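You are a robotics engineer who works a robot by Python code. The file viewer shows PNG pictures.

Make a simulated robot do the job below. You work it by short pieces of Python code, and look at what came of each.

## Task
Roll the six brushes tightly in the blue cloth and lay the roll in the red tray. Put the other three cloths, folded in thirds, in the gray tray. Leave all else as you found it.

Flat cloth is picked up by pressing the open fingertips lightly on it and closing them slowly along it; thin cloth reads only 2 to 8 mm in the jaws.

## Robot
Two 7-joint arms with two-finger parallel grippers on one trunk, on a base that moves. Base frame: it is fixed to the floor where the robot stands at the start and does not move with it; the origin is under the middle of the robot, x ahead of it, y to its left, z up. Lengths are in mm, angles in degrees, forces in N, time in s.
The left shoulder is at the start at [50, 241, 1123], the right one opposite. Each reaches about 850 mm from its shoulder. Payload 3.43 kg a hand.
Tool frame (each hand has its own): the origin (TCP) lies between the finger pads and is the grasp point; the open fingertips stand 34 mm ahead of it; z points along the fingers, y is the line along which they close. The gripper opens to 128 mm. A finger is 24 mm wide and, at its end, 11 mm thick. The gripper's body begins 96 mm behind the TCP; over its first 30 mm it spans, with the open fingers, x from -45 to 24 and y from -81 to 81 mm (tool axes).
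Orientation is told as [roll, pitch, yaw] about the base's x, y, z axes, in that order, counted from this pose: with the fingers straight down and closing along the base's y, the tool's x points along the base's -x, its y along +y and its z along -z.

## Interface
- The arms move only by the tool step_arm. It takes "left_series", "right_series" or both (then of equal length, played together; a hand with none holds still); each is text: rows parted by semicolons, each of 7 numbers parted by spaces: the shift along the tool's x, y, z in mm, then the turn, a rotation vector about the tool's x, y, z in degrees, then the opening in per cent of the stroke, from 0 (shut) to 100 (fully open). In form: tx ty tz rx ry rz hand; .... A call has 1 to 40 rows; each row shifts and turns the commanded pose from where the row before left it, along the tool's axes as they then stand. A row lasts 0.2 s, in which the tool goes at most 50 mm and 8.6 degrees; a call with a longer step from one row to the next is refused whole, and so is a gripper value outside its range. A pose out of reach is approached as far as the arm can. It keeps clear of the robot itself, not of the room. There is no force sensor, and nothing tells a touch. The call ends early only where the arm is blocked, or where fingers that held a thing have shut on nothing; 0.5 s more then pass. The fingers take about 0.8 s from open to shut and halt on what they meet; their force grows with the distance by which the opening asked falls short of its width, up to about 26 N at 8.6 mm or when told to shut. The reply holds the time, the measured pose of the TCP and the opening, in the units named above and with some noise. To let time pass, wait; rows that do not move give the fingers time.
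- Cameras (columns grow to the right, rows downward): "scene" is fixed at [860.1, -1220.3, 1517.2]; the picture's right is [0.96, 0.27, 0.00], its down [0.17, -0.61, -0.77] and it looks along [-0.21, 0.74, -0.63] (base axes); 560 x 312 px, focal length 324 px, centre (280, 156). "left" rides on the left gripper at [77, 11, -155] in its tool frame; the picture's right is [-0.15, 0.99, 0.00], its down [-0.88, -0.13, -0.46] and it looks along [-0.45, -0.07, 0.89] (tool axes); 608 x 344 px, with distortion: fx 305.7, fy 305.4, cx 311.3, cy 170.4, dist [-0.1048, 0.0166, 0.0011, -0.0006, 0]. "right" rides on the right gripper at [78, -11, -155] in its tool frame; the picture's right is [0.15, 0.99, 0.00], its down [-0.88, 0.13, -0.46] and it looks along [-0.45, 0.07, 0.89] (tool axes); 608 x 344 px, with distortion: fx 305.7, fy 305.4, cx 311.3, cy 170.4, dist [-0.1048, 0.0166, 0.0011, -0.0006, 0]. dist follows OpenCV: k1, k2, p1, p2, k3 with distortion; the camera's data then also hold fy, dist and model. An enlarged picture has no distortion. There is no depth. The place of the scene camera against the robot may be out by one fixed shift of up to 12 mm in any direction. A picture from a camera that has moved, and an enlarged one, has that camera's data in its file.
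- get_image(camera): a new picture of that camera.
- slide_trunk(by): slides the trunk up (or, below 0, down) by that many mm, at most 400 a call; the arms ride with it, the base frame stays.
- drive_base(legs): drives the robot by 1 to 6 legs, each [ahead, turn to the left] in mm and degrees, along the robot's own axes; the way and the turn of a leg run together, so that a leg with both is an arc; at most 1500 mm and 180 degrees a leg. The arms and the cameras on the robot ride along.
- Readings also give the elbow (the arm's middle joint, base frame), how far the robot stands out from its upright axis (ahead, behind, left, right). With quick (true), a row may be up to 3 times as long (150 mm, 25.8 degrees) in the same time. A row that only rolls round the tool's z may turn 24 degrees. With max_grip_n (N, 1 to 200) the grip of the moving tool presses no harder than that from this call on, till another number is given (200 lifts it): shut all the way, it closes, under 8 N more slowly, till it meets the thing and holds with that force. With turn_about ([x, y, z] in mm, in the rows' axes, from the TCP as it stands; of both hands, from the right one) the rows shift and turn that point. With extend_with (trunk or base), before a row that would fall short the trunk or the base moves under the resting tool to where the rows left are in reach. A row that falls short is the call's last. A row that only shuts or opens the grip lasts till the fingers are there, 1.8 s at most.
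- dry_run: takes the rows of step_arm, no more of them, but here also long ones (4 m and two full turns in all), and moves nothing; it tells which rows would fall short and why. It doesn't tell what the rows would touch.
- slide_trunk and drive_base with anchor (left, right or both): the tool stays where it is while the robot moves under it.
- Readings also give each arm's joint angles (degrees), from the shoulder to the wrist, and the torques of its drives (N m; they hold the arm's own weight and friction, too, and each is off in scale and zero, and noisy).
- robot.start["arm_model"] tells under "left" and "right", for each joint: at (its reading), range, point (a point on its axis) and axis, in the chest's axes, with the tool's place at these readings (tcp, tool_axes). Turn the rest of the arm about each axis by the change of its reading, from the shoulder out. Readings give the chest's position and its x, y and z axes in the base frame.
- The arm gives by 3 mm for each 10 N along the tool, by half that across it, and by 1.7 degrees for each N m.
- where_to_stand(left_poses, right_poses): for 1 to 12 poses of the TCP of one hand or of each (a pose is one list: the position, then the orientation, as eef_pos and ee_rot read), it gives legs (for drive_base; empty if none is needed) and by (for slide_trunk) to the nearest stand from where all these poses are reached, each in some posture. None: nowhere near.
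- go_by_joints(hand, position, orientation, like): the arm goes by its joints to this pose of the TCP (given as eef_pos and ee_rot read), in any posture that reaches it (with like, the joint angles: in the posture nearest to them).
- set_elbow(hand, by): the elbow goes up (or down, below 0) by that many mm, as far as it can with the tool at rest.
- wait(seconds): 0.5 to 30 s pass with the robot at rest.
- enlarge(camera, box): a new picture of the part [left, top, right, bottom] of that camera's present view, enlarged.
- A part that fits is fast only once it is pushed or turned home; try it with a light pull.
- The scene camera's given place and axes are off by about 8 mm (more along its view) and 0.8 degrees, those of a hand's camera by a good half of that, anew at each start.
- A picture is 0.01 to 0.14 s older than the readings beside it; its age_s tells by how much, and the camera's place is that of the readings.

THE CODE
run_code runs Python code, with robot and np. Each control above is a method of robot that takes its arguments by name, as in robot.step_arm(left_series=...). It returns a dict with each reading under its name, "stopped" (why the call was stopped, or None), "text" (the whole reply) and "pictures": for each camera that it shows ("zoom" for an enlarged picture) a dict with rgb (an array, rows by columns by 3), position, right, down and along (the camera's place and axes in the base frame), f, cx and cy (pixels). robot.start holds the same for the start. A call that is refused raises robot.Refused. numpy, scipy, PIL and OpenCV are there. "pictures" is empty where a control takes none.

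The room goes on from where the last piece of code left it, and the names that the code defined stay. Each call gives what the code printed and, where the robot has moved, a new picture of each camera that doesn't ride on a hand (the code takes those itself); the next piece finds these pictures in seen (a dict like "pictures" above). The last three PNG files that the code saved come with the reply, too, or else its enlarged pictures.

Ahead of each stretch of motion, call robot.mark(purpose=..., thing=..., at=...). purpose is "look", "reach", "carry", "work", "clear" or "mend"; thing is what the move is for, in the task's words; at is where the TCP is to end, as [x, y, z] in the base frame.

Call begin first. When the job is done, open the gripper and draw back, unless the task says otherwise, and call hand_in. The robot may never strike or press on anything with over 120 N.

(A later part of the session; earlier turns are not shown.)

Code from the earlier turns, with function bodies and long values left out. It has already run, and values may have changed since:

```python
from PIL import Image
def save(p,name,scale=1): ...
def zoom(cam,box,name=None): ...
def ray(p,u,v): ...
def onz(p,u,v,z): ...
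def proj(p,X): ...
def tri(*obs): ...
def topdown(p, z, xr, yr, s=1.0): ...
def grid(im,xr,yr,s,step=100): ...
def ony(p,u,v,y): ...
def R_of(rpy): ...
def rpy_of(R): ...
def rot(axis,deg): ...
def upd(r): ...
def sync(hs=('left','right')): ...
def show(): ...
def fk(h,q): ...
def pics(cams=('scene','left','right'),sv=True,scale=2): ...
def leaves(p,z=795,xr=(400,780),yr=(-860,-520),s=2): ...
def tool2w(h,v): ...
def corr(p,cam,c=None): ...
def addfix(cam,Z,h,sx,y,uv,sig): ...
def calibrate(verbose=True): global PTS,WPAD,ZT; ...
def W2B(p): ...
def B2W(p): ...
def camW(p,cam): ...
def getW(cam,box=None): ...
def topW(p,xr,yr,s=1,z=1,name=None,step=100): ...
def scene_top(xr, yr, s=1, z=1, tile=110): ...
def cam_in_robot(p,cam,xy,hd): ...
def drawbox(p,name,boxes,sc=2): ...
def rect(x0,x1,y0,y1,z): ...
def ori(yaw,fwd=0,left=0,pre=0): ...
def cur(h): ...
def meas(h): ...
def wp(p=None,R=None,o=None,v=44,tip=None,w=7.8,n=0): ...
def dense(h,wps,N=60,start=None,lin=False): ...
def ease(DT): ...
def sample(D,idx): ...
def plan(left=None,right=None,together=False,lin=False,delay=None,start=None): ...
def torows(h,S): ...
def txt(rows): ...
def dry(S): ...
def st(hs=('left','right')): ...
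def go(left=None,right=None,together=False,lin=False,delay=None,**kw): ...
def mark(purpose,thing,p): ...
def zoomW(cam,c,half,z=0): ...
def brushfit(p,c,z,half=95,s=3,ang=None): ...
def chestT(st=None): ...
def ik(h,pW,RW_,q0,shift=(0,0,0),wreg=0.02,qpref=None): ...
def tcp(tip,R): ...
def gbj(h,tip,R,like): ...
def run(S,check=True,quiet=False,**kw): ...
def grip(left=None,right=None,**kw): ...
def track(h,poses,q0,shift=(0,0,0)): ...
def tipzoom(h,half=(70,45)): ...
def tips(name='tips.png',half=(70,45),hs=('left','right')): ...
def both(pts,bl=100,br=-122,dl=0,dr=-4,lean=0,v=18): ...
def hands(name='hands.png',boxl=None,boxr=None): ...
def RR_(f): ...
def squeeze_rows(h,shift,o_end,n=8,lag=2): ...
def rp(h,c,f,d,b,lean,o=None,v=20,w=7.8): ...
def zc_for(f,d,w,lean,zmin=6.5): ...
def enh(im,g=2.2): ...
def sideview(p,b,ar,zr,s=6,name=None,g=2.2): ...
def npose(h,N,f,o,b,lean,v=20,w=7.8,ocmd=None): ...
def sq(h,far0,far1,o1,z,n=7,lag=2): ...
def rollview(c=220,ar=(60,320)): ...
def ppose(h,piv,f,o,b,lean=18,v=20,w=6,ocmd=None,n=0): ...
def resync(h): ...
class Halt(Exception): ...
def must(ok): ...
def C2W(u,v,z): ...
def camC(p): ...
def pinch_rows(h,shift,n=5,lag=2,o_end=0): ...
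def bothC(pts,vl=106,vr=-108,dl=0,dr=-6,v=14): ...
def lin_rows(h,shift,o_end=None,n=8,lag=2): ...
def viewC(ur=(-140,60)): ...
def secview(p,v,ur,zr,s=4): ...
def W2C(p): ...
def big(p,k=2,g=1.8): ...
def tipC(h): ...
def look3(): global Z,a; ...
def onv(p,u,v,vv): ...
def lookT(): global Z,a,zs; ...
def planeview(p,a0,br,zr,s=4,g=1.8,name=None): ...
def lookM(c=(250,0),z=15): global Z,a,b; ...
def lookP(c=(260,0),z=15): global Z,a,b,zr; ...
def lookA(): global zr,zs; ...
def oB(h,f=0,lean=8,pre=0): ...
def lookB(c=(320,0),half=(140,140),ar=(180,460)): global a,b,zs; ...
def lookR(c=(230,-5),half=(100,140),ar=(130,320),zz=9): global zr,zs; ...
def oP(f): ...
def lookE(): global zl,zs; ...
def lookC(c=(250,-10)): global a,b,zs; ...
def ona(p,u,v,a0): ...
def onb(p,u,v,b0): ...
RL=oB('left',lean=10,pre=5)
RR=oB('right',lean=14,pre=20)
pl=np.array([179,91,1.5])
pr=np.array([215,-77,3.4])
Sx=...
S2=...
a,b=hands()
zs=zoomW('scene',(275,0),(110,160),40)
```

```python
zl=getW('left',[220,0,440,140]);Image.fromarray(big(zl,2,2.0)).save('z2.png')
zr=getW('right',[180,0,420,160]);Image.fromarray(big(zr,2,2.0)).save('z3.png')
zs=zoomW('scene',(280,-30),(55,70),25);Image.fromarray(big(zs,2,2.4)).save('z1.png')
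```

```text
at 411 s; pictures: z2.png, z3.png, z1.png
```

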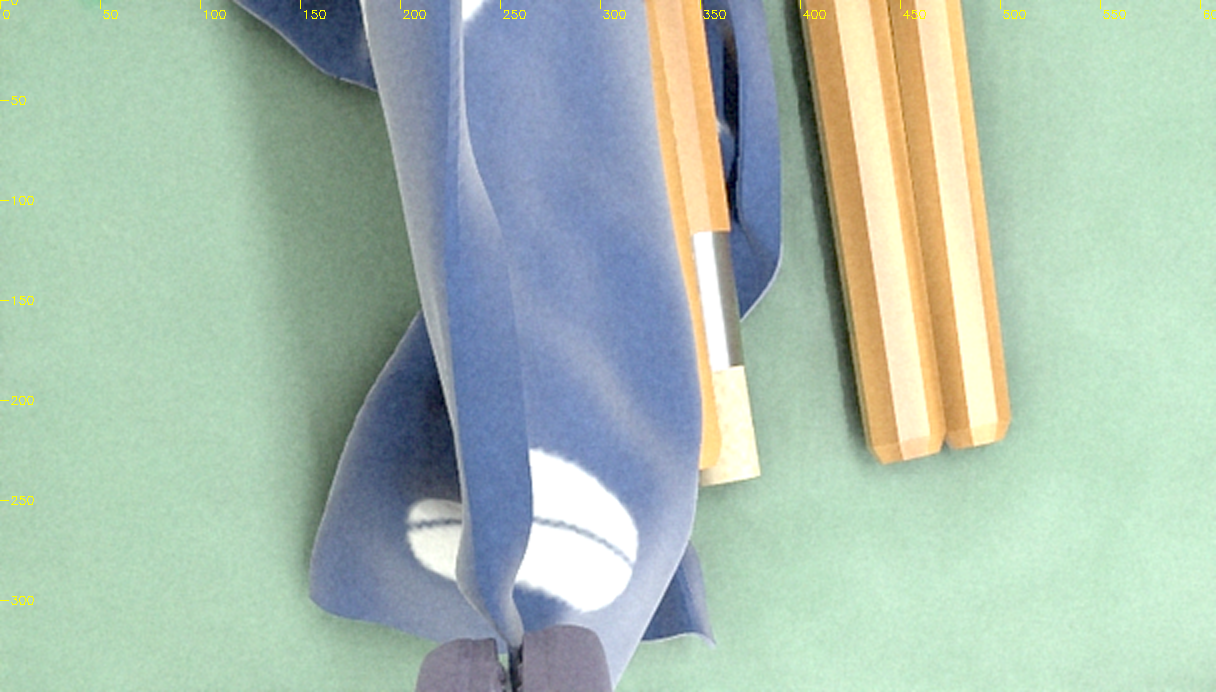

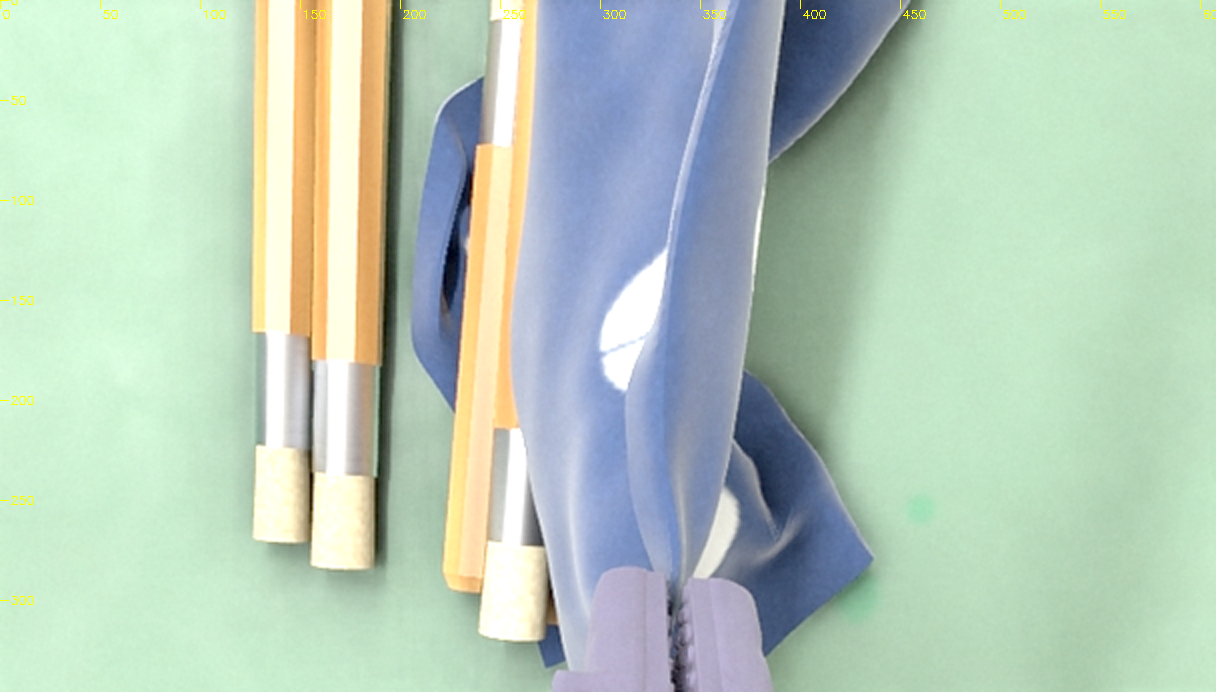

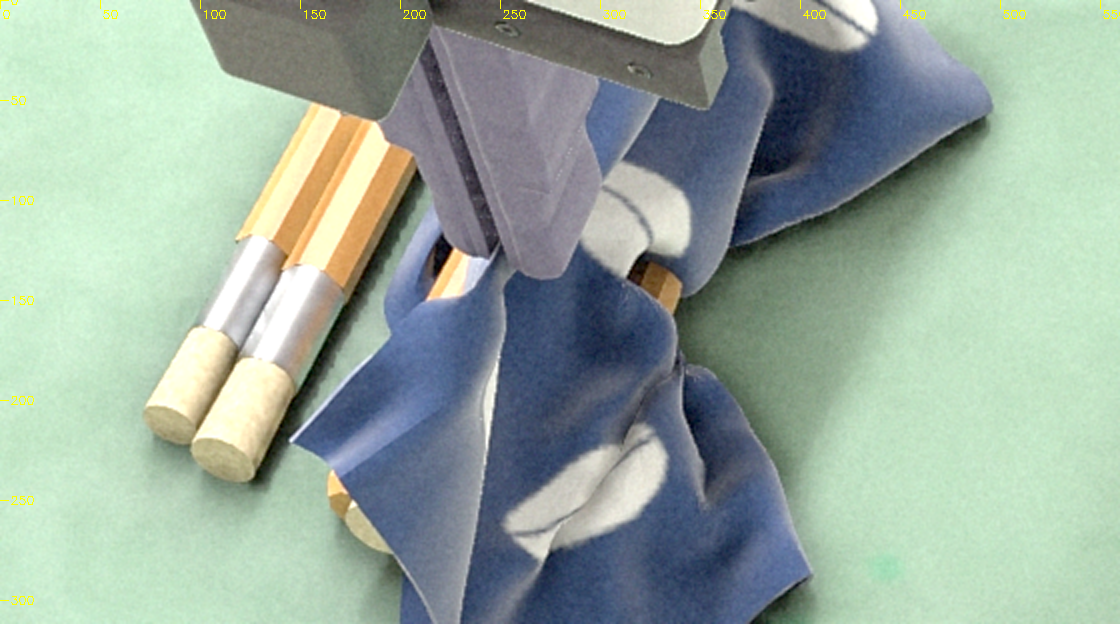

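```python
mark('mend','open the blue cloth',tcp([395,86,70],oB('left',lean=12,f=5)))
must(go(left=[wp(tip=[350,86,112],R=oB('left',lean=12),v=20),wp(tip=[395,86,70],R=oB('left',lean=12,f=8),v=18)],
        right=[wp(tip=[350,-85,112],R=oB('right',lean=14),v=20),wp(tip=[393,-85,70],R=oB('right',lean=14,f=8),v=18)],together=True))
a,b=hands();zs=zoomW('scene',(300,0),(110,150),30);Image.fromarray(big(zs,2,1.8)).save('z1.png')
zl=getW('left',[280,0,560,160]);Image.fromarray(big(zl,2,2.0)).save('z2.png')
zr=getW('right',[60,0,340,160]);Image.fromarray(big(zr,2,2.0)).save('z3.png')
```

```text
left tip [394.8  86.1  69.9] err [-0.3  0.  -0.1] rerr 0.1 open 2.4 q [97, 24, -102, 72, -79, 70, -45] t 412.9
right tip [395.6 -83.3  68.9] err [ 2.9  1.5 -1.1] rerr 0.6 open 2.2 q [102, 21, -112, 70, -67, 63, -49] t 412.9
at 413 s; pictures: scene, z1.png, z2.png, z3.png
```

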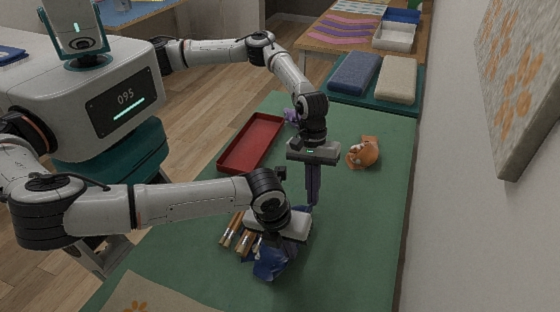

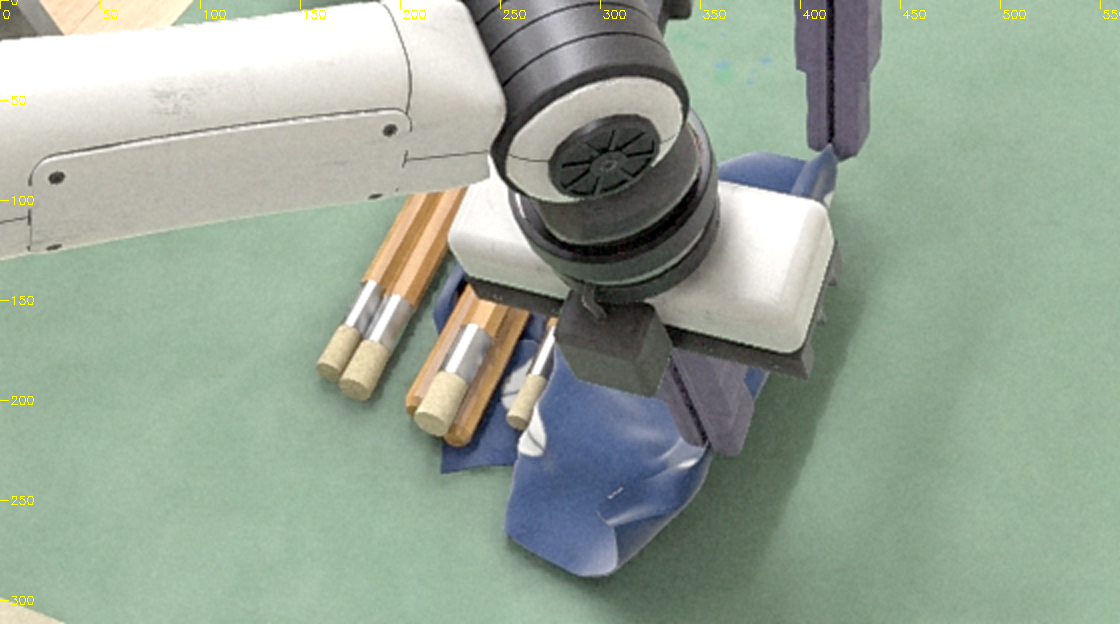

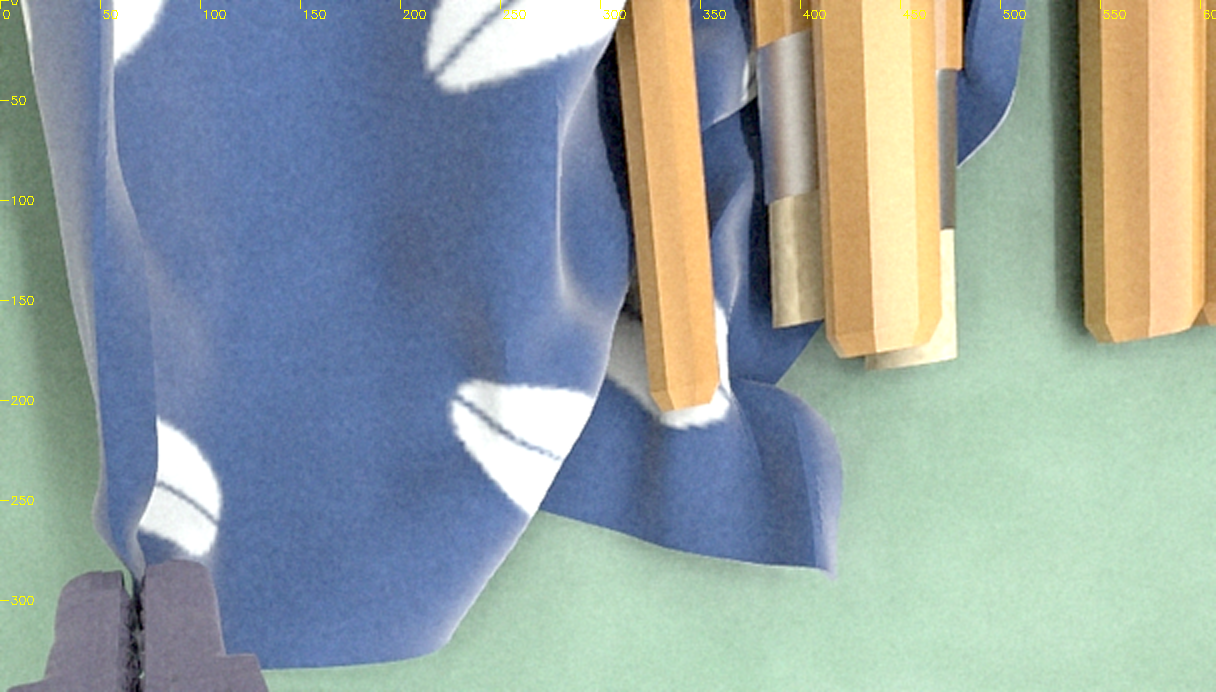

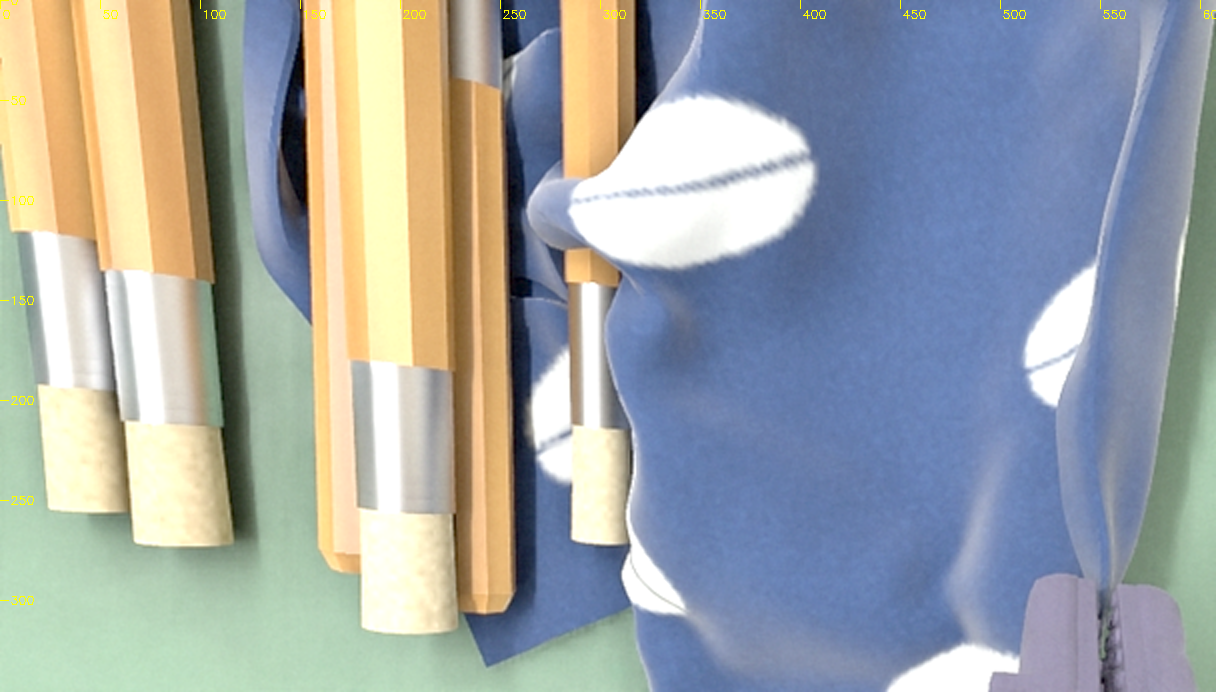

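```python
mark('mend','blue cloth',tcp([395,86,70],oB('left',lean=12,f=8)))
r=upd(robot.drive_base(legs=[[60,0]],anchor='both'));print(r['stopped'],r['text'][:300]);sync();st()
Sx=plan(left=[wp(tip=[370,87,140],R=oB('left',lean=12,f=5),v=24),wp(tip=[345,87,225],R=oB('left',lean=12,f=5),v=22)],
        right=[wp(tip=[370,-84,140],R=oB('right',lean=14,f=5),v=24),wp(tip=[345,-84,225],R=oB('right',lean=14,f=5),v=22)],together=True)
S2=plan(left=[wp(tip=[450,70,170],R=oB('left',lean=12,f=12)),wp(tip=[570,50,50],R=oB('left',lean=12,f=22)),wp(tip=[570,95,10],R=oB('left',lean=12,f=22))],
        right=[wp(tip=[450,-101,170],R=oB('right',lean=14,f=12)),wp(tip=[570,-121,50],R=oB('right',lean=14,f=22)),wp(tip=[570,-76,10],R=oB('right',lean=14,f=22))],together=True,start={h:Sx[h][-1] for h in Sx})
print(dry({h:Sx[h]+S2[h] for h in Sx}))
must(run(Sx))
a,b=hands();zs=zoomW('scene',(310,0),(130,170),80);Image.fromarray(big(zs,2,1.8)).save('z1.png')
Image.fromarray(np.hstack([big(a,1,1.8),big(b,1,1.8)])).save('hands.png')
```

```text
None time: 415.0
left_eef_pos: [803.7, -613.7, 900.1]
left_ee_rot: [-7.9, 11.9, 82.2]
left_opening: 2.4
left_joint angles: [100.1, 31.6, -103.8, 89.8, -81.0, 67.4, -34.1]
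left_joint torques: [14.5, -1.25, 9.65, -1.66, 0.04, -0.32, -0.2]
left_elbow: [625.0, -306.0, 1169.0]
right_eef_pos: [783.8, -796.9, 8
left tip [394.4  86.5  70.1] err [0. 0. 0.] rerr 0.0 open 2.4 q [100, 32, -104, 90, -81, 67, -34] t 415.0
right tip [394.8 -82.3  68.6] err [0. 0. 0.] rerr 0.0 open 2.2 q [108, 28, -116, 88, -71, 58, -37] t 415.0
every row is in reach
left tip [345.   87.4 224.9] err [ 0.1  0.5 -0.1] rerr 0.3 open 2.4 q [115, 34, -95, 92, -67, 85, -32] t 417.5
right tip [345.4 -84.4 225.2] err [ 0.3 -0.4  0.2] rerr 0.2 open 2.2 q [123, 30, -107, 91, -58, 76, -35] t 417.5
at 418 s; pictures: scene, z1.png, hands.png
```

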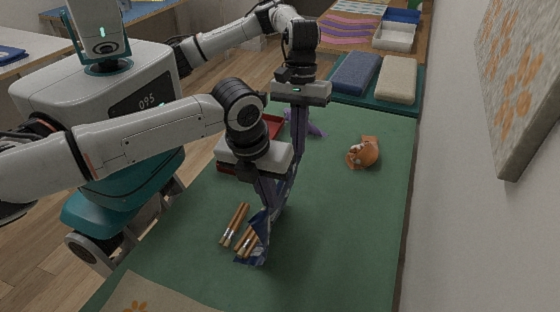

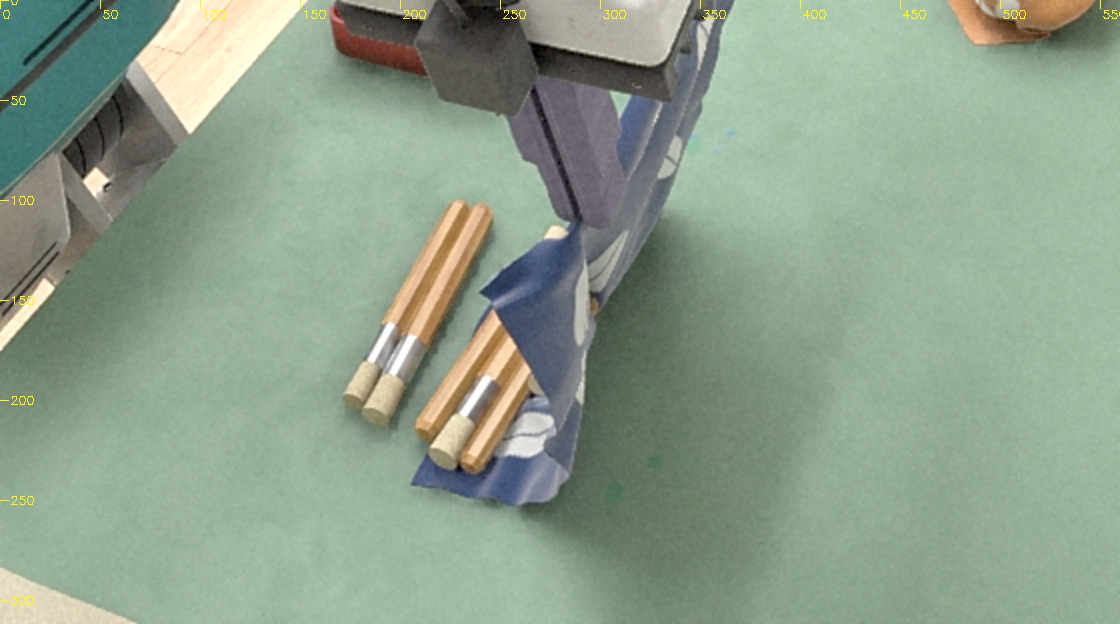

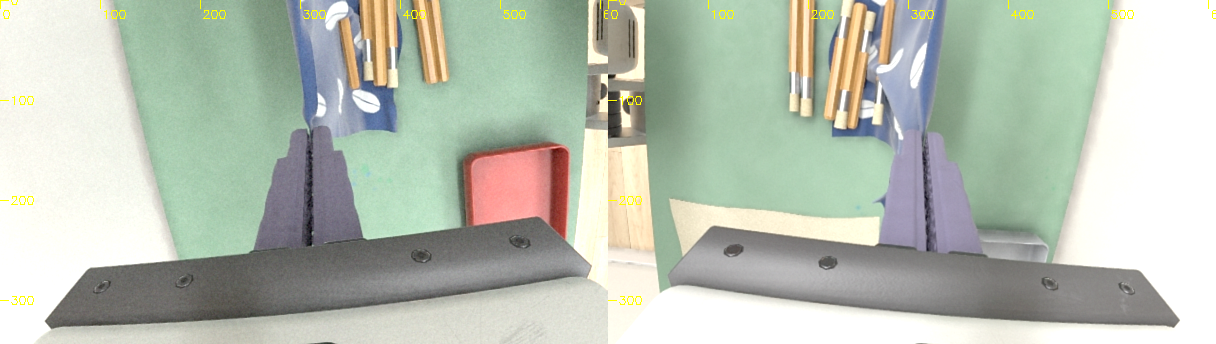

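```python
zl=getW('left',[280,0,470,140]);Image.fromarray(big(zl,2,1.8)).save('z2.png')
zr=getW('right',[160,0,350,150]);Image.fromarray(big(zr,2,1.8)).save('z3.png')
zs=zoomW('scene',(300,-20),(45,60),50);Image.fromarray(big(zs,2,2.2)).save('z1.png')
```

```text
at 419 s; pictures: z2.png, z3.png, z1.png
```

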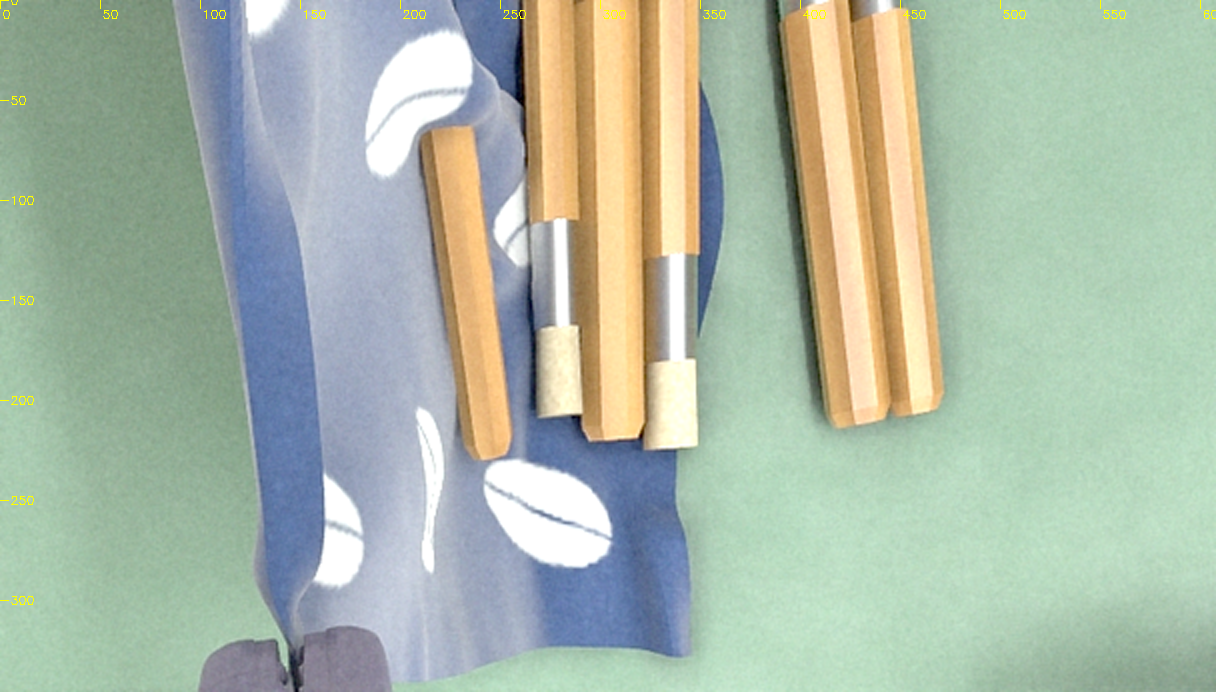

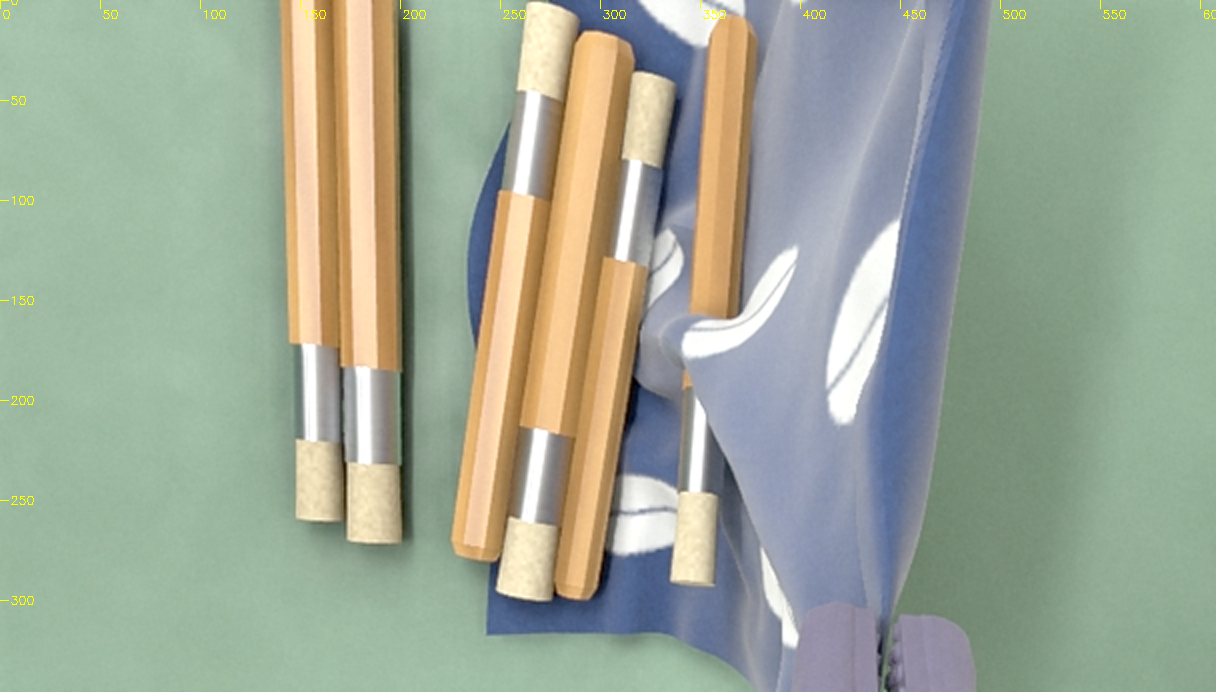

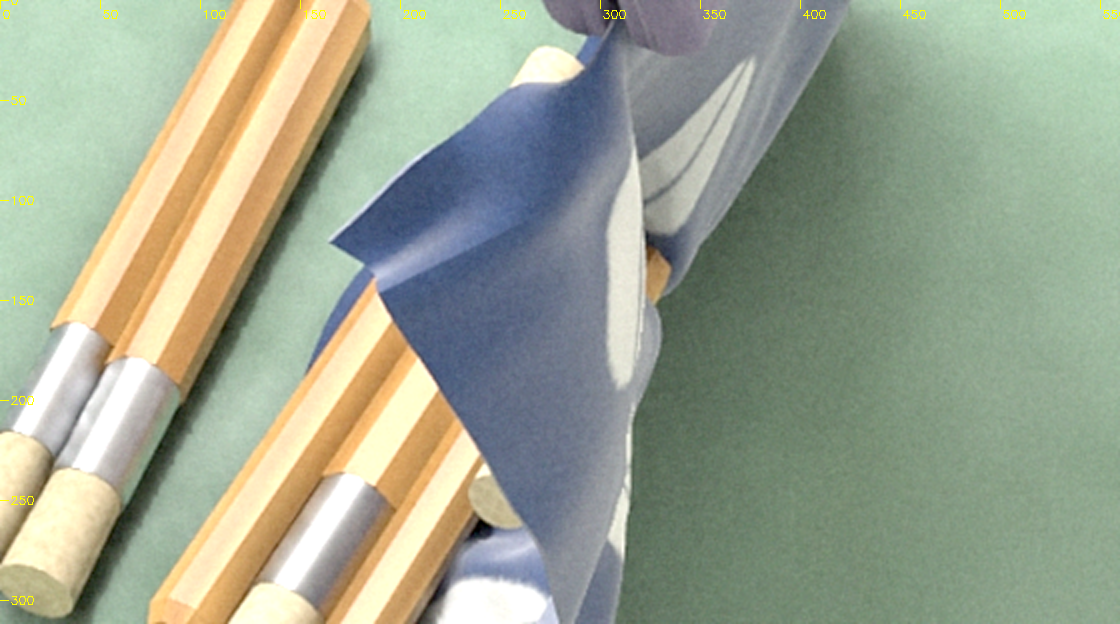

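```python
mark('mend','lay the blue cloth flat',tcp([512,90,12],oB('left',lean=12,f=16)))
Sx=plan(left=[wp(tip=[420,87,185],R=oB('left',lean=12,f=12),v=26),wp(tip=[485,86,100],R=oB('left',lean=12,f=18),v=26),wp(tip=[512,86,35],R=oB('left',lean=12,f=20),v=18),wp(tip=[516,90,13],R=oB('left',lean=10,f=20),v=10)],
        right=[wp(tip=[420,-84,185],R=oB('right',lean=14,f=12,pre=10),v=26),wp(tip=[485,-86,100],R=oB('right',lean=14,f=18,pre=18),v=26),wp(tip=[512,-86,35],R=oB('right',lean=14,f=20,pre=18),v=18),wp(tip=[516,-82,13],R=oB('right',lean=12,f=20,pre=10),v=10)],together=True)
must(run(Sx))
a,b=hands();zs=zoomW('scene',(380,0),(190,170),10);Image.fromarray(big(zs,2,1.8)).save('z1.png')
Image.fromarray(np.hstack([big(a,1,1.8),big(b,1,1.8)])).save('hands.png')
```

```text
left tip [515.6  89.6  12.4] err [-0.4 -0.4 -0.6] rerr 0.1 open 2.4 q [91, 21, -106, 67, -90, 55, -44] t 422.3
right tip [516.6 -81.9  13.4] err [0.6 0.2 0.4] rerr 0.1 open 2.4 q [94, 18, -112, 62, -76, 50, -61] t 422.3
at 422 s; pictures: scene, z1.png, hands.png
```

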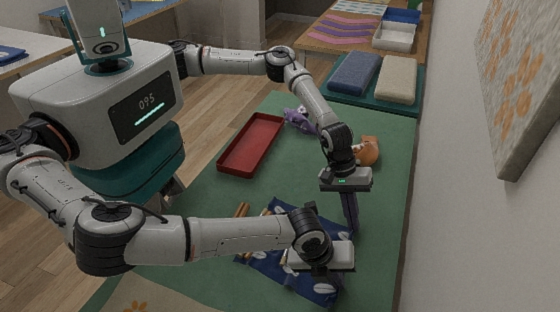

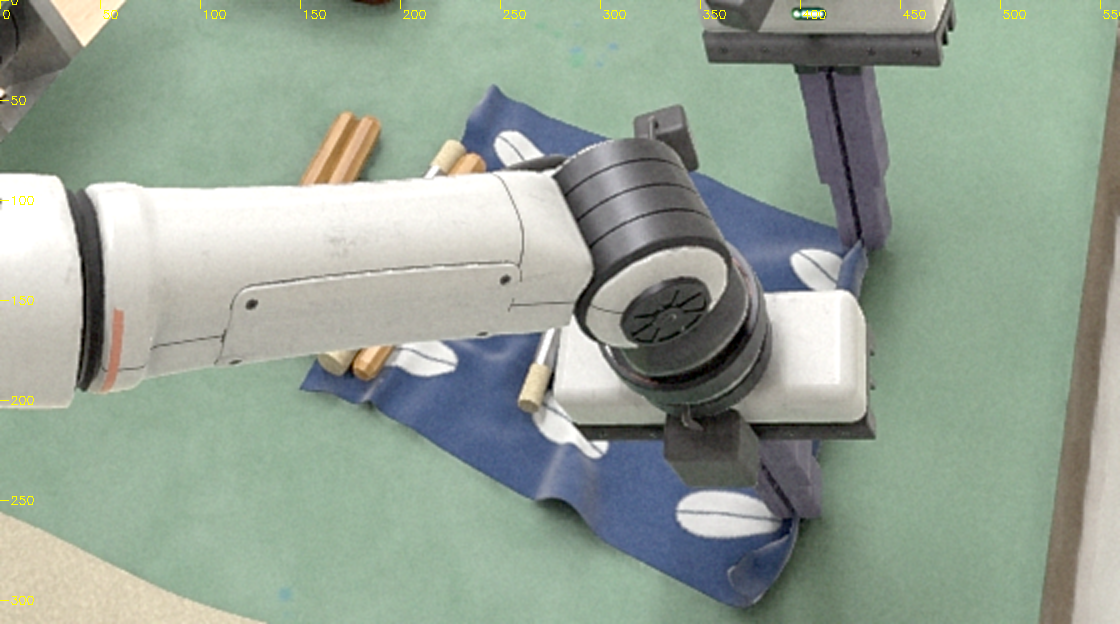

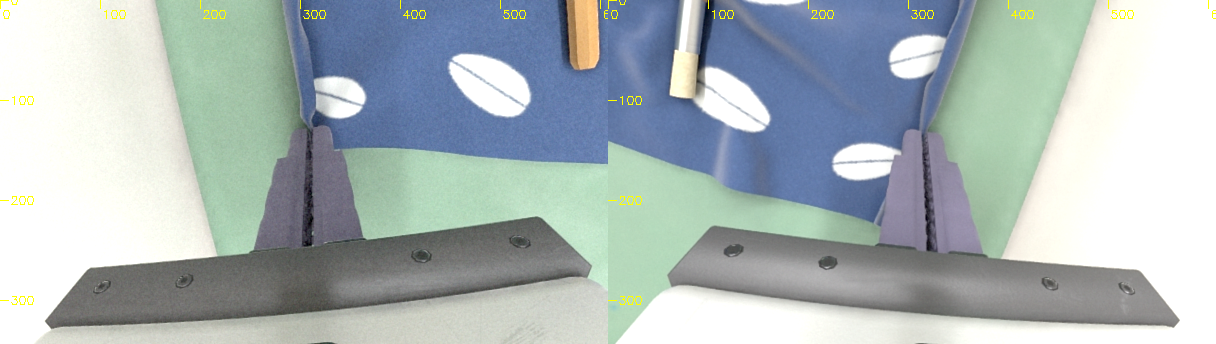

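```python
print(onz(zs,264,203,9).round(0),onz(b,76,96,9).round(0),onz(a,584,68,9).round(0))
mark('clear','blue cloth',tcp([390,105,90],oB('left',lean=8)))
S1=plan(left=[wp(tip=[518,90,9],R=oB('left',lean=10,f=18),o=16,v=2,n=3),wp(tip=[521,90,35],R=oB('left',lean=10,f=18),o=18,v=14),wp(tip=[455,100,85],R=oB('left',lean=9,f=8),o=10,v=32),wp(tip=[385,108,85],R=oB('left',lean=8),o=0,v=30)],
        right=[wp(tip=[518,-82,9],R=oB('right',lean=12,f=18,pre=10),o=16,v=2,n=3),wp(tip=[521,-82,35],R=oB('right',lean=12,f=18,pre=8),o=18,v=14),wp(tip=[455,-84,85],R=oB('right',lean=12,f=8),o=24,v=32),wp(tip=[385,-75,85],R=oB('right',lean=14),o=26,v=30)],together=True)
must(run(S1))
a,b=hands();zs=zoomW('scene',(380,0),(190,170),10);Image.fromarray(big(zs,2,1.8)).save('z1.png')
A=topW(a,(190,560),(-160,140),2,8,step=20);Bq=topW(b,(190,560),(-160,140),2,8,step=20);Image.fromarray(enh(np.hstack([A,Bq]),1.6)).save('top.png')
```

```text
[373. -86.   9.] [376. -87.   9.] [363.  59.   9.]
left tip [384.3 108.4  84.3] err [-0.7  0.4 -0.7] rerr 0.0 open 0.0 q [101, 29, -102, 82, -75, 78, -39] t 424.9
right tip [385.4 -75.   86. ] err [ 0.2 -0.   1. ] rerr 0.5 open 26.4 q [107, 24, -112, 81, -63, 67, -41] t 424.9
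at 425 s; pictures: scene, hands.png, z1.png, top.png
```

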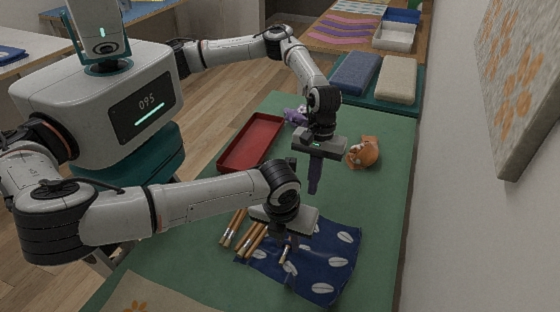

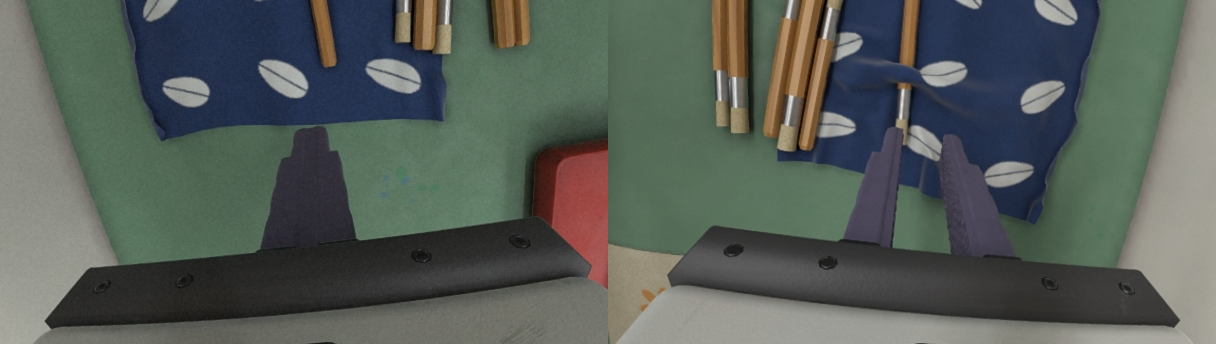

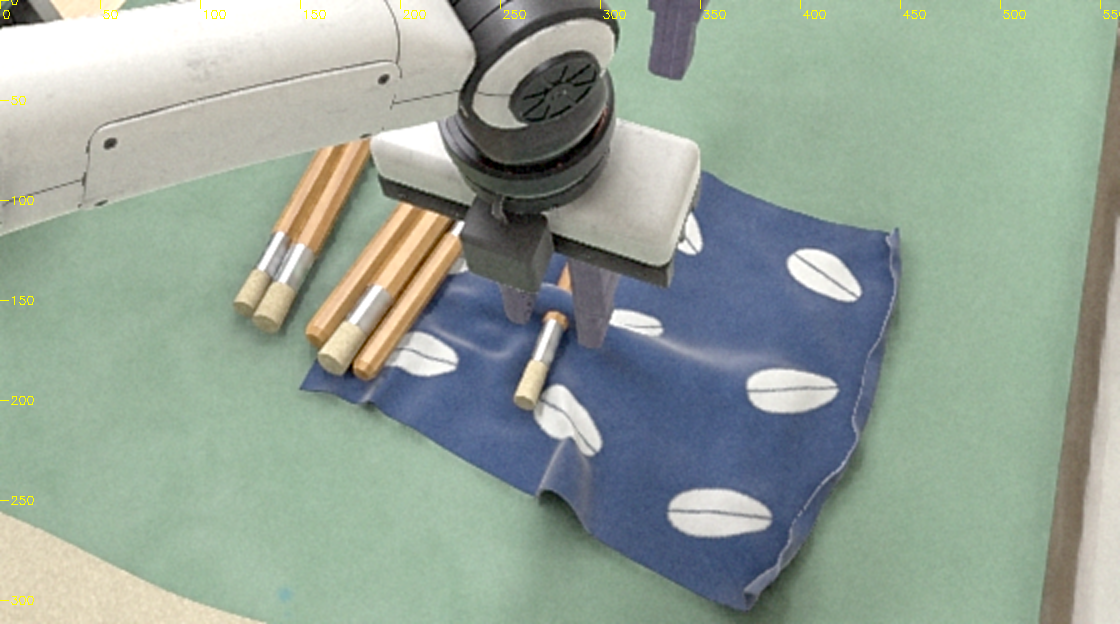

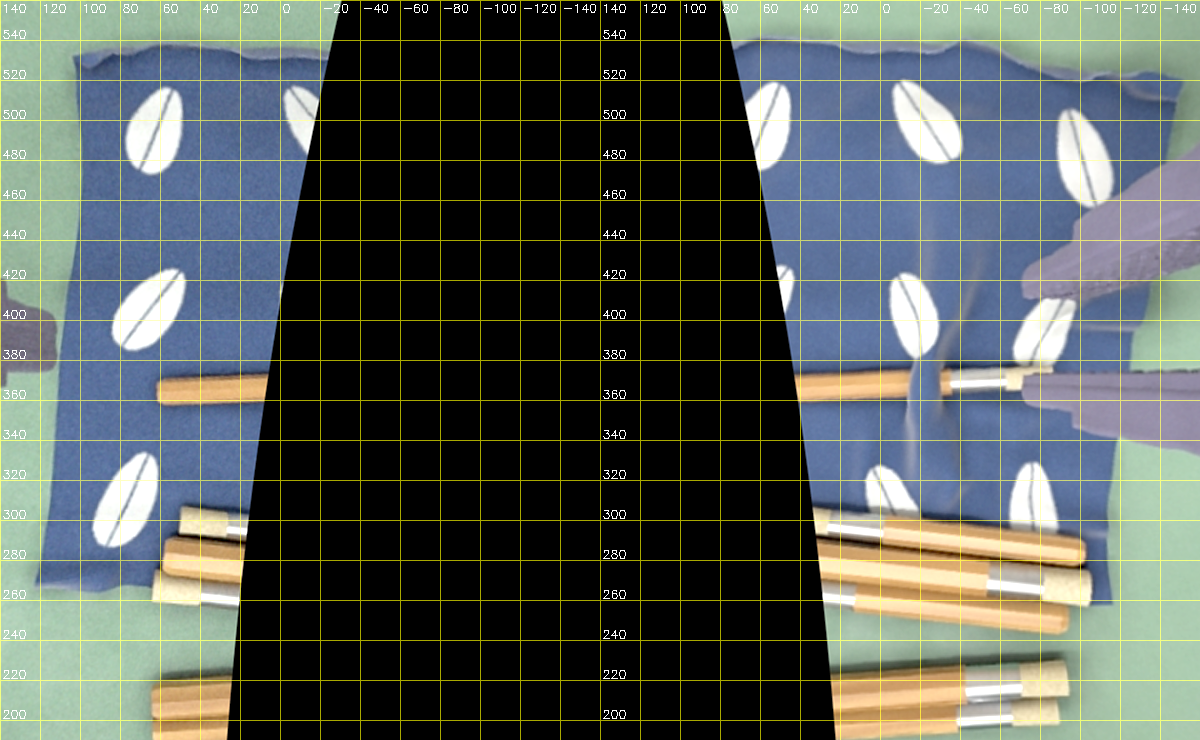

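```python
RL=oB('left',lean=14);RR=oB('right',lean=15,pre=2.7)
pl=np.array([365,94,4.2]);pr=np.array([371,-64,8.6])
Sx=plan(left=[wp(tip=pl+[0,3,22],R=RL,o=0,v=25),wp(tip=pl,R=RL,v=7)],right=[wp(tip=pr+[0,-3,22],R=RR,o=24,v=25),wp(tip=pr,R=RR,v=7)],together=True)
mark('mend','thin brush caught in the blue cloth',tcp(pr,RR))
must(run(Sx))
must(grip(right=0))
def lookX():
    global zs,zr
    zs=zoomW('scene',(372,-40),(70,140),10);Image.fromarray(big(zs,2,1.8)).save('z1.png')
    zr=getW('right',[180,0,460,200]);Image.fromarray(big(zr,2,1.8)).save('z2.png')
lookX()
```

```text
left tip [365.5  94.2   6.5] err [0.4 0.3 2.3] rerr 0.2 open 0.0 q [92, 33, -103, 88, -79, 66, -38] t 426.5
right tip [370.8 -63.5   9. ] err [-0.   0.6  0.5] rerr 0.2 open 26.4 q [99, 23, -114, 82, -68, 59, -42] t 426.5
right tip [371.  -64.    9.3] err [-0.1  0.1  0.8] rerr 0.2 open 11.5 q [99, 24, -114, 83, -68, 59, -42] t 428.1
at 428 s; pictures: scene, z1.png, z2.png
```

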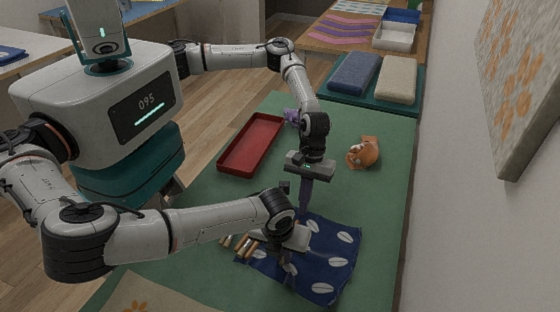

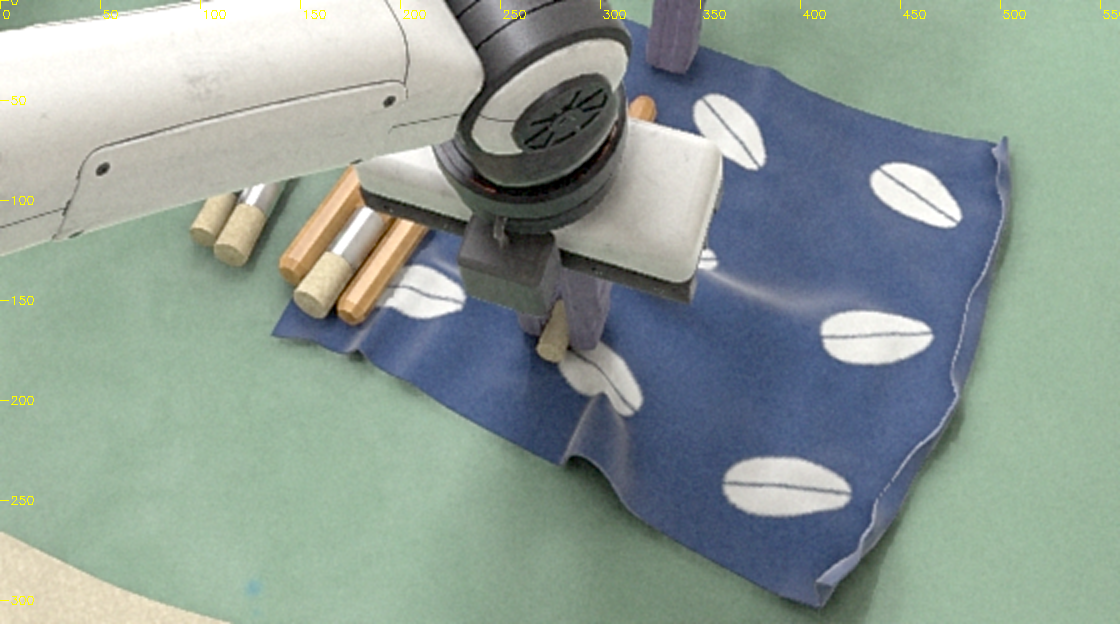

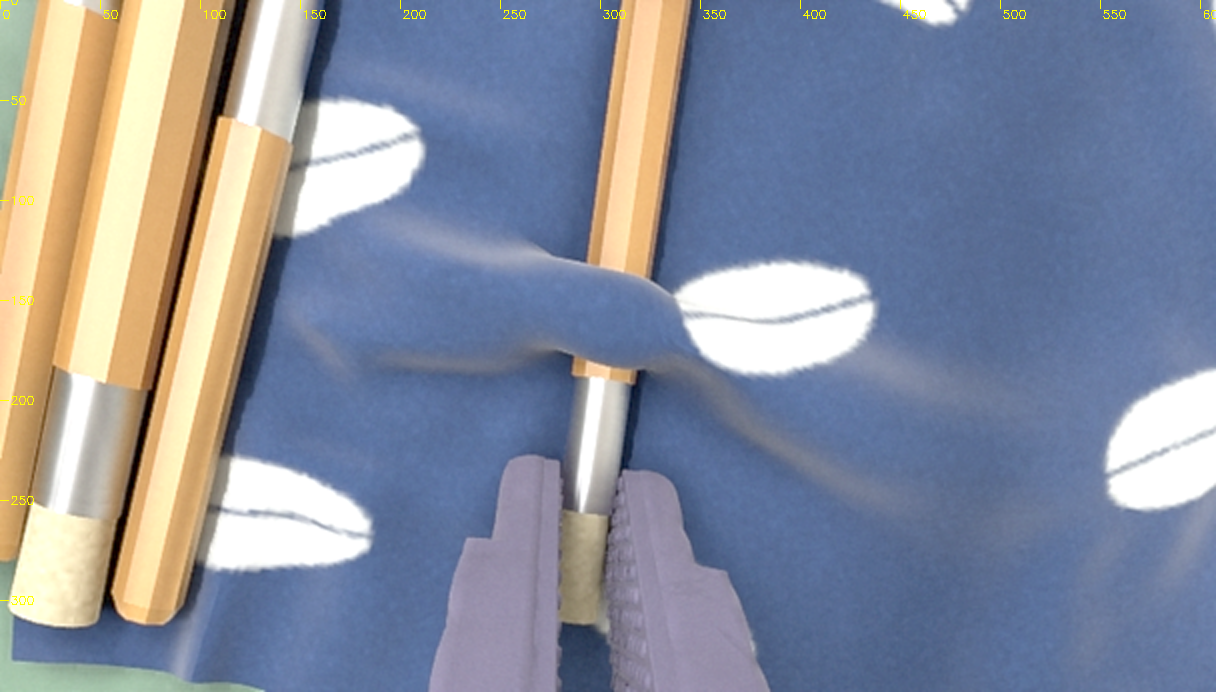

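```python
mark('mend','draw the thin brush out of the blue cloth',tcp(pr+[2,-40,2],RR))
must(go(right=[wp(tip=pr+[1.9,-40,2],R=RR,v=7)]));st(['left'])
lookX()
```

```text
right tip [ 372.3 -102.9   10.6] err [-0.6  1.  -0. ] rerr 0.2 open 11.0 q [100, 29, -116, 84, -68, 59, -46] t 430.0
left tip [365.5  91.7   6.6] err [ 0.3 -2.1  2.3] rerr 0.6 open 0.0 q [92, 33, -103, 88, -79, 66, -38] t 430.0
at 430 s; pictures: scene, z1.png, z2.png
```

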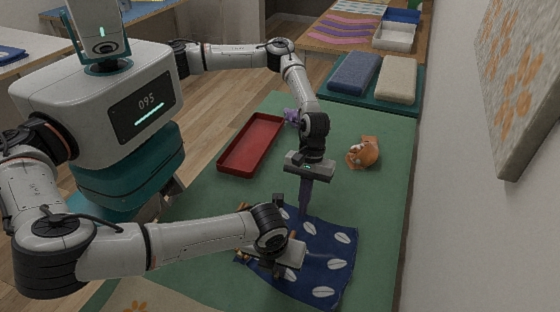

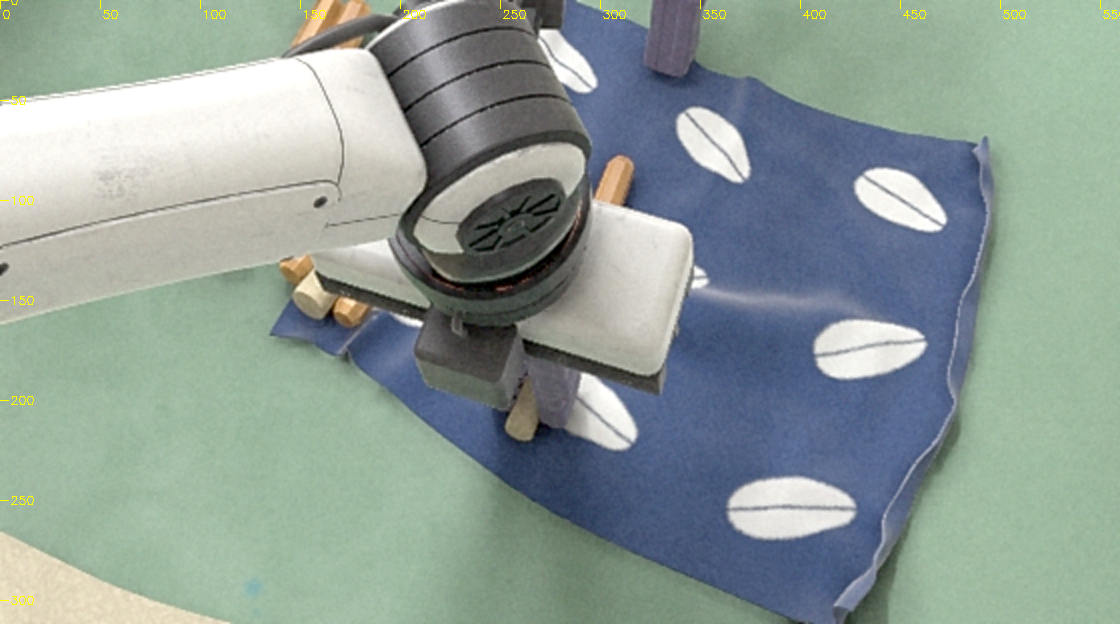

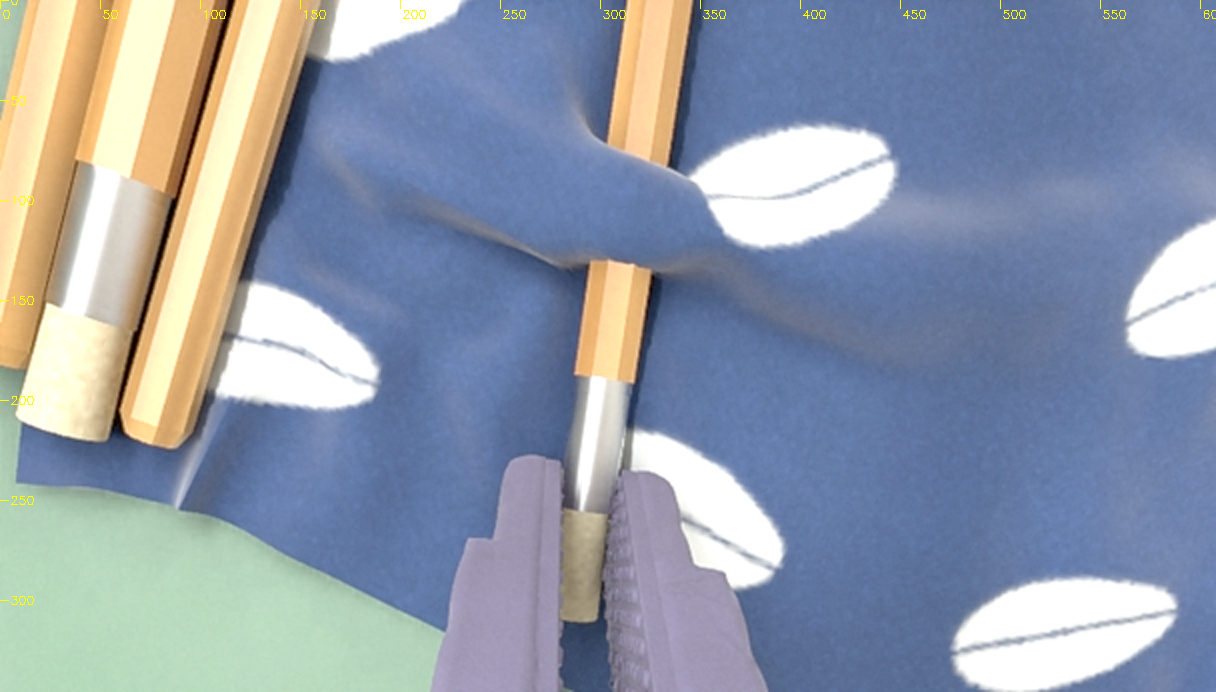

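```python
RL=oB('left',lean=11)
mark('mend','hold the blue cloth',tcp([365,58,0.8],RL))
must(go(left=[wp(tip=[365,90,14],R=RL,v=8),wp(tip=[365,60,14],R=RL,v=18),wp(tip=[365,58,0.8],R=RL,v=6)]))
mark('mend','draw the thin brush out of the blue cloth',tcp(pr+[4,-85,2],RR))
must(go(right=[wp(tip=pr+[4,-85,2],R=RR,v=7)]));st(['left'])
lookX()
```

```text
left tip [365.3  57.8   5.6] err [ 0.3 -0.2  4.8] rerr 0.1 open 0.0 q [93, 25, -105, 84, -80, 67, -33] t 431.5
right tip [ 374.7 -147.1   10.8] err [-0.4  1.7  0.2] rerr 0.3 open 11.0 q [100, 35, -115, 85, -68, 61, -51] t 433.6
left tip [365.7  53.9   5.8] err [ 0.6 -3.7  4.9] rerr 0.6 open 0.0 q [93, 25, -105, 84, -80, 67, -33] t 433.6
at 434 s; pictures: scene, z1.png, z2.png
```

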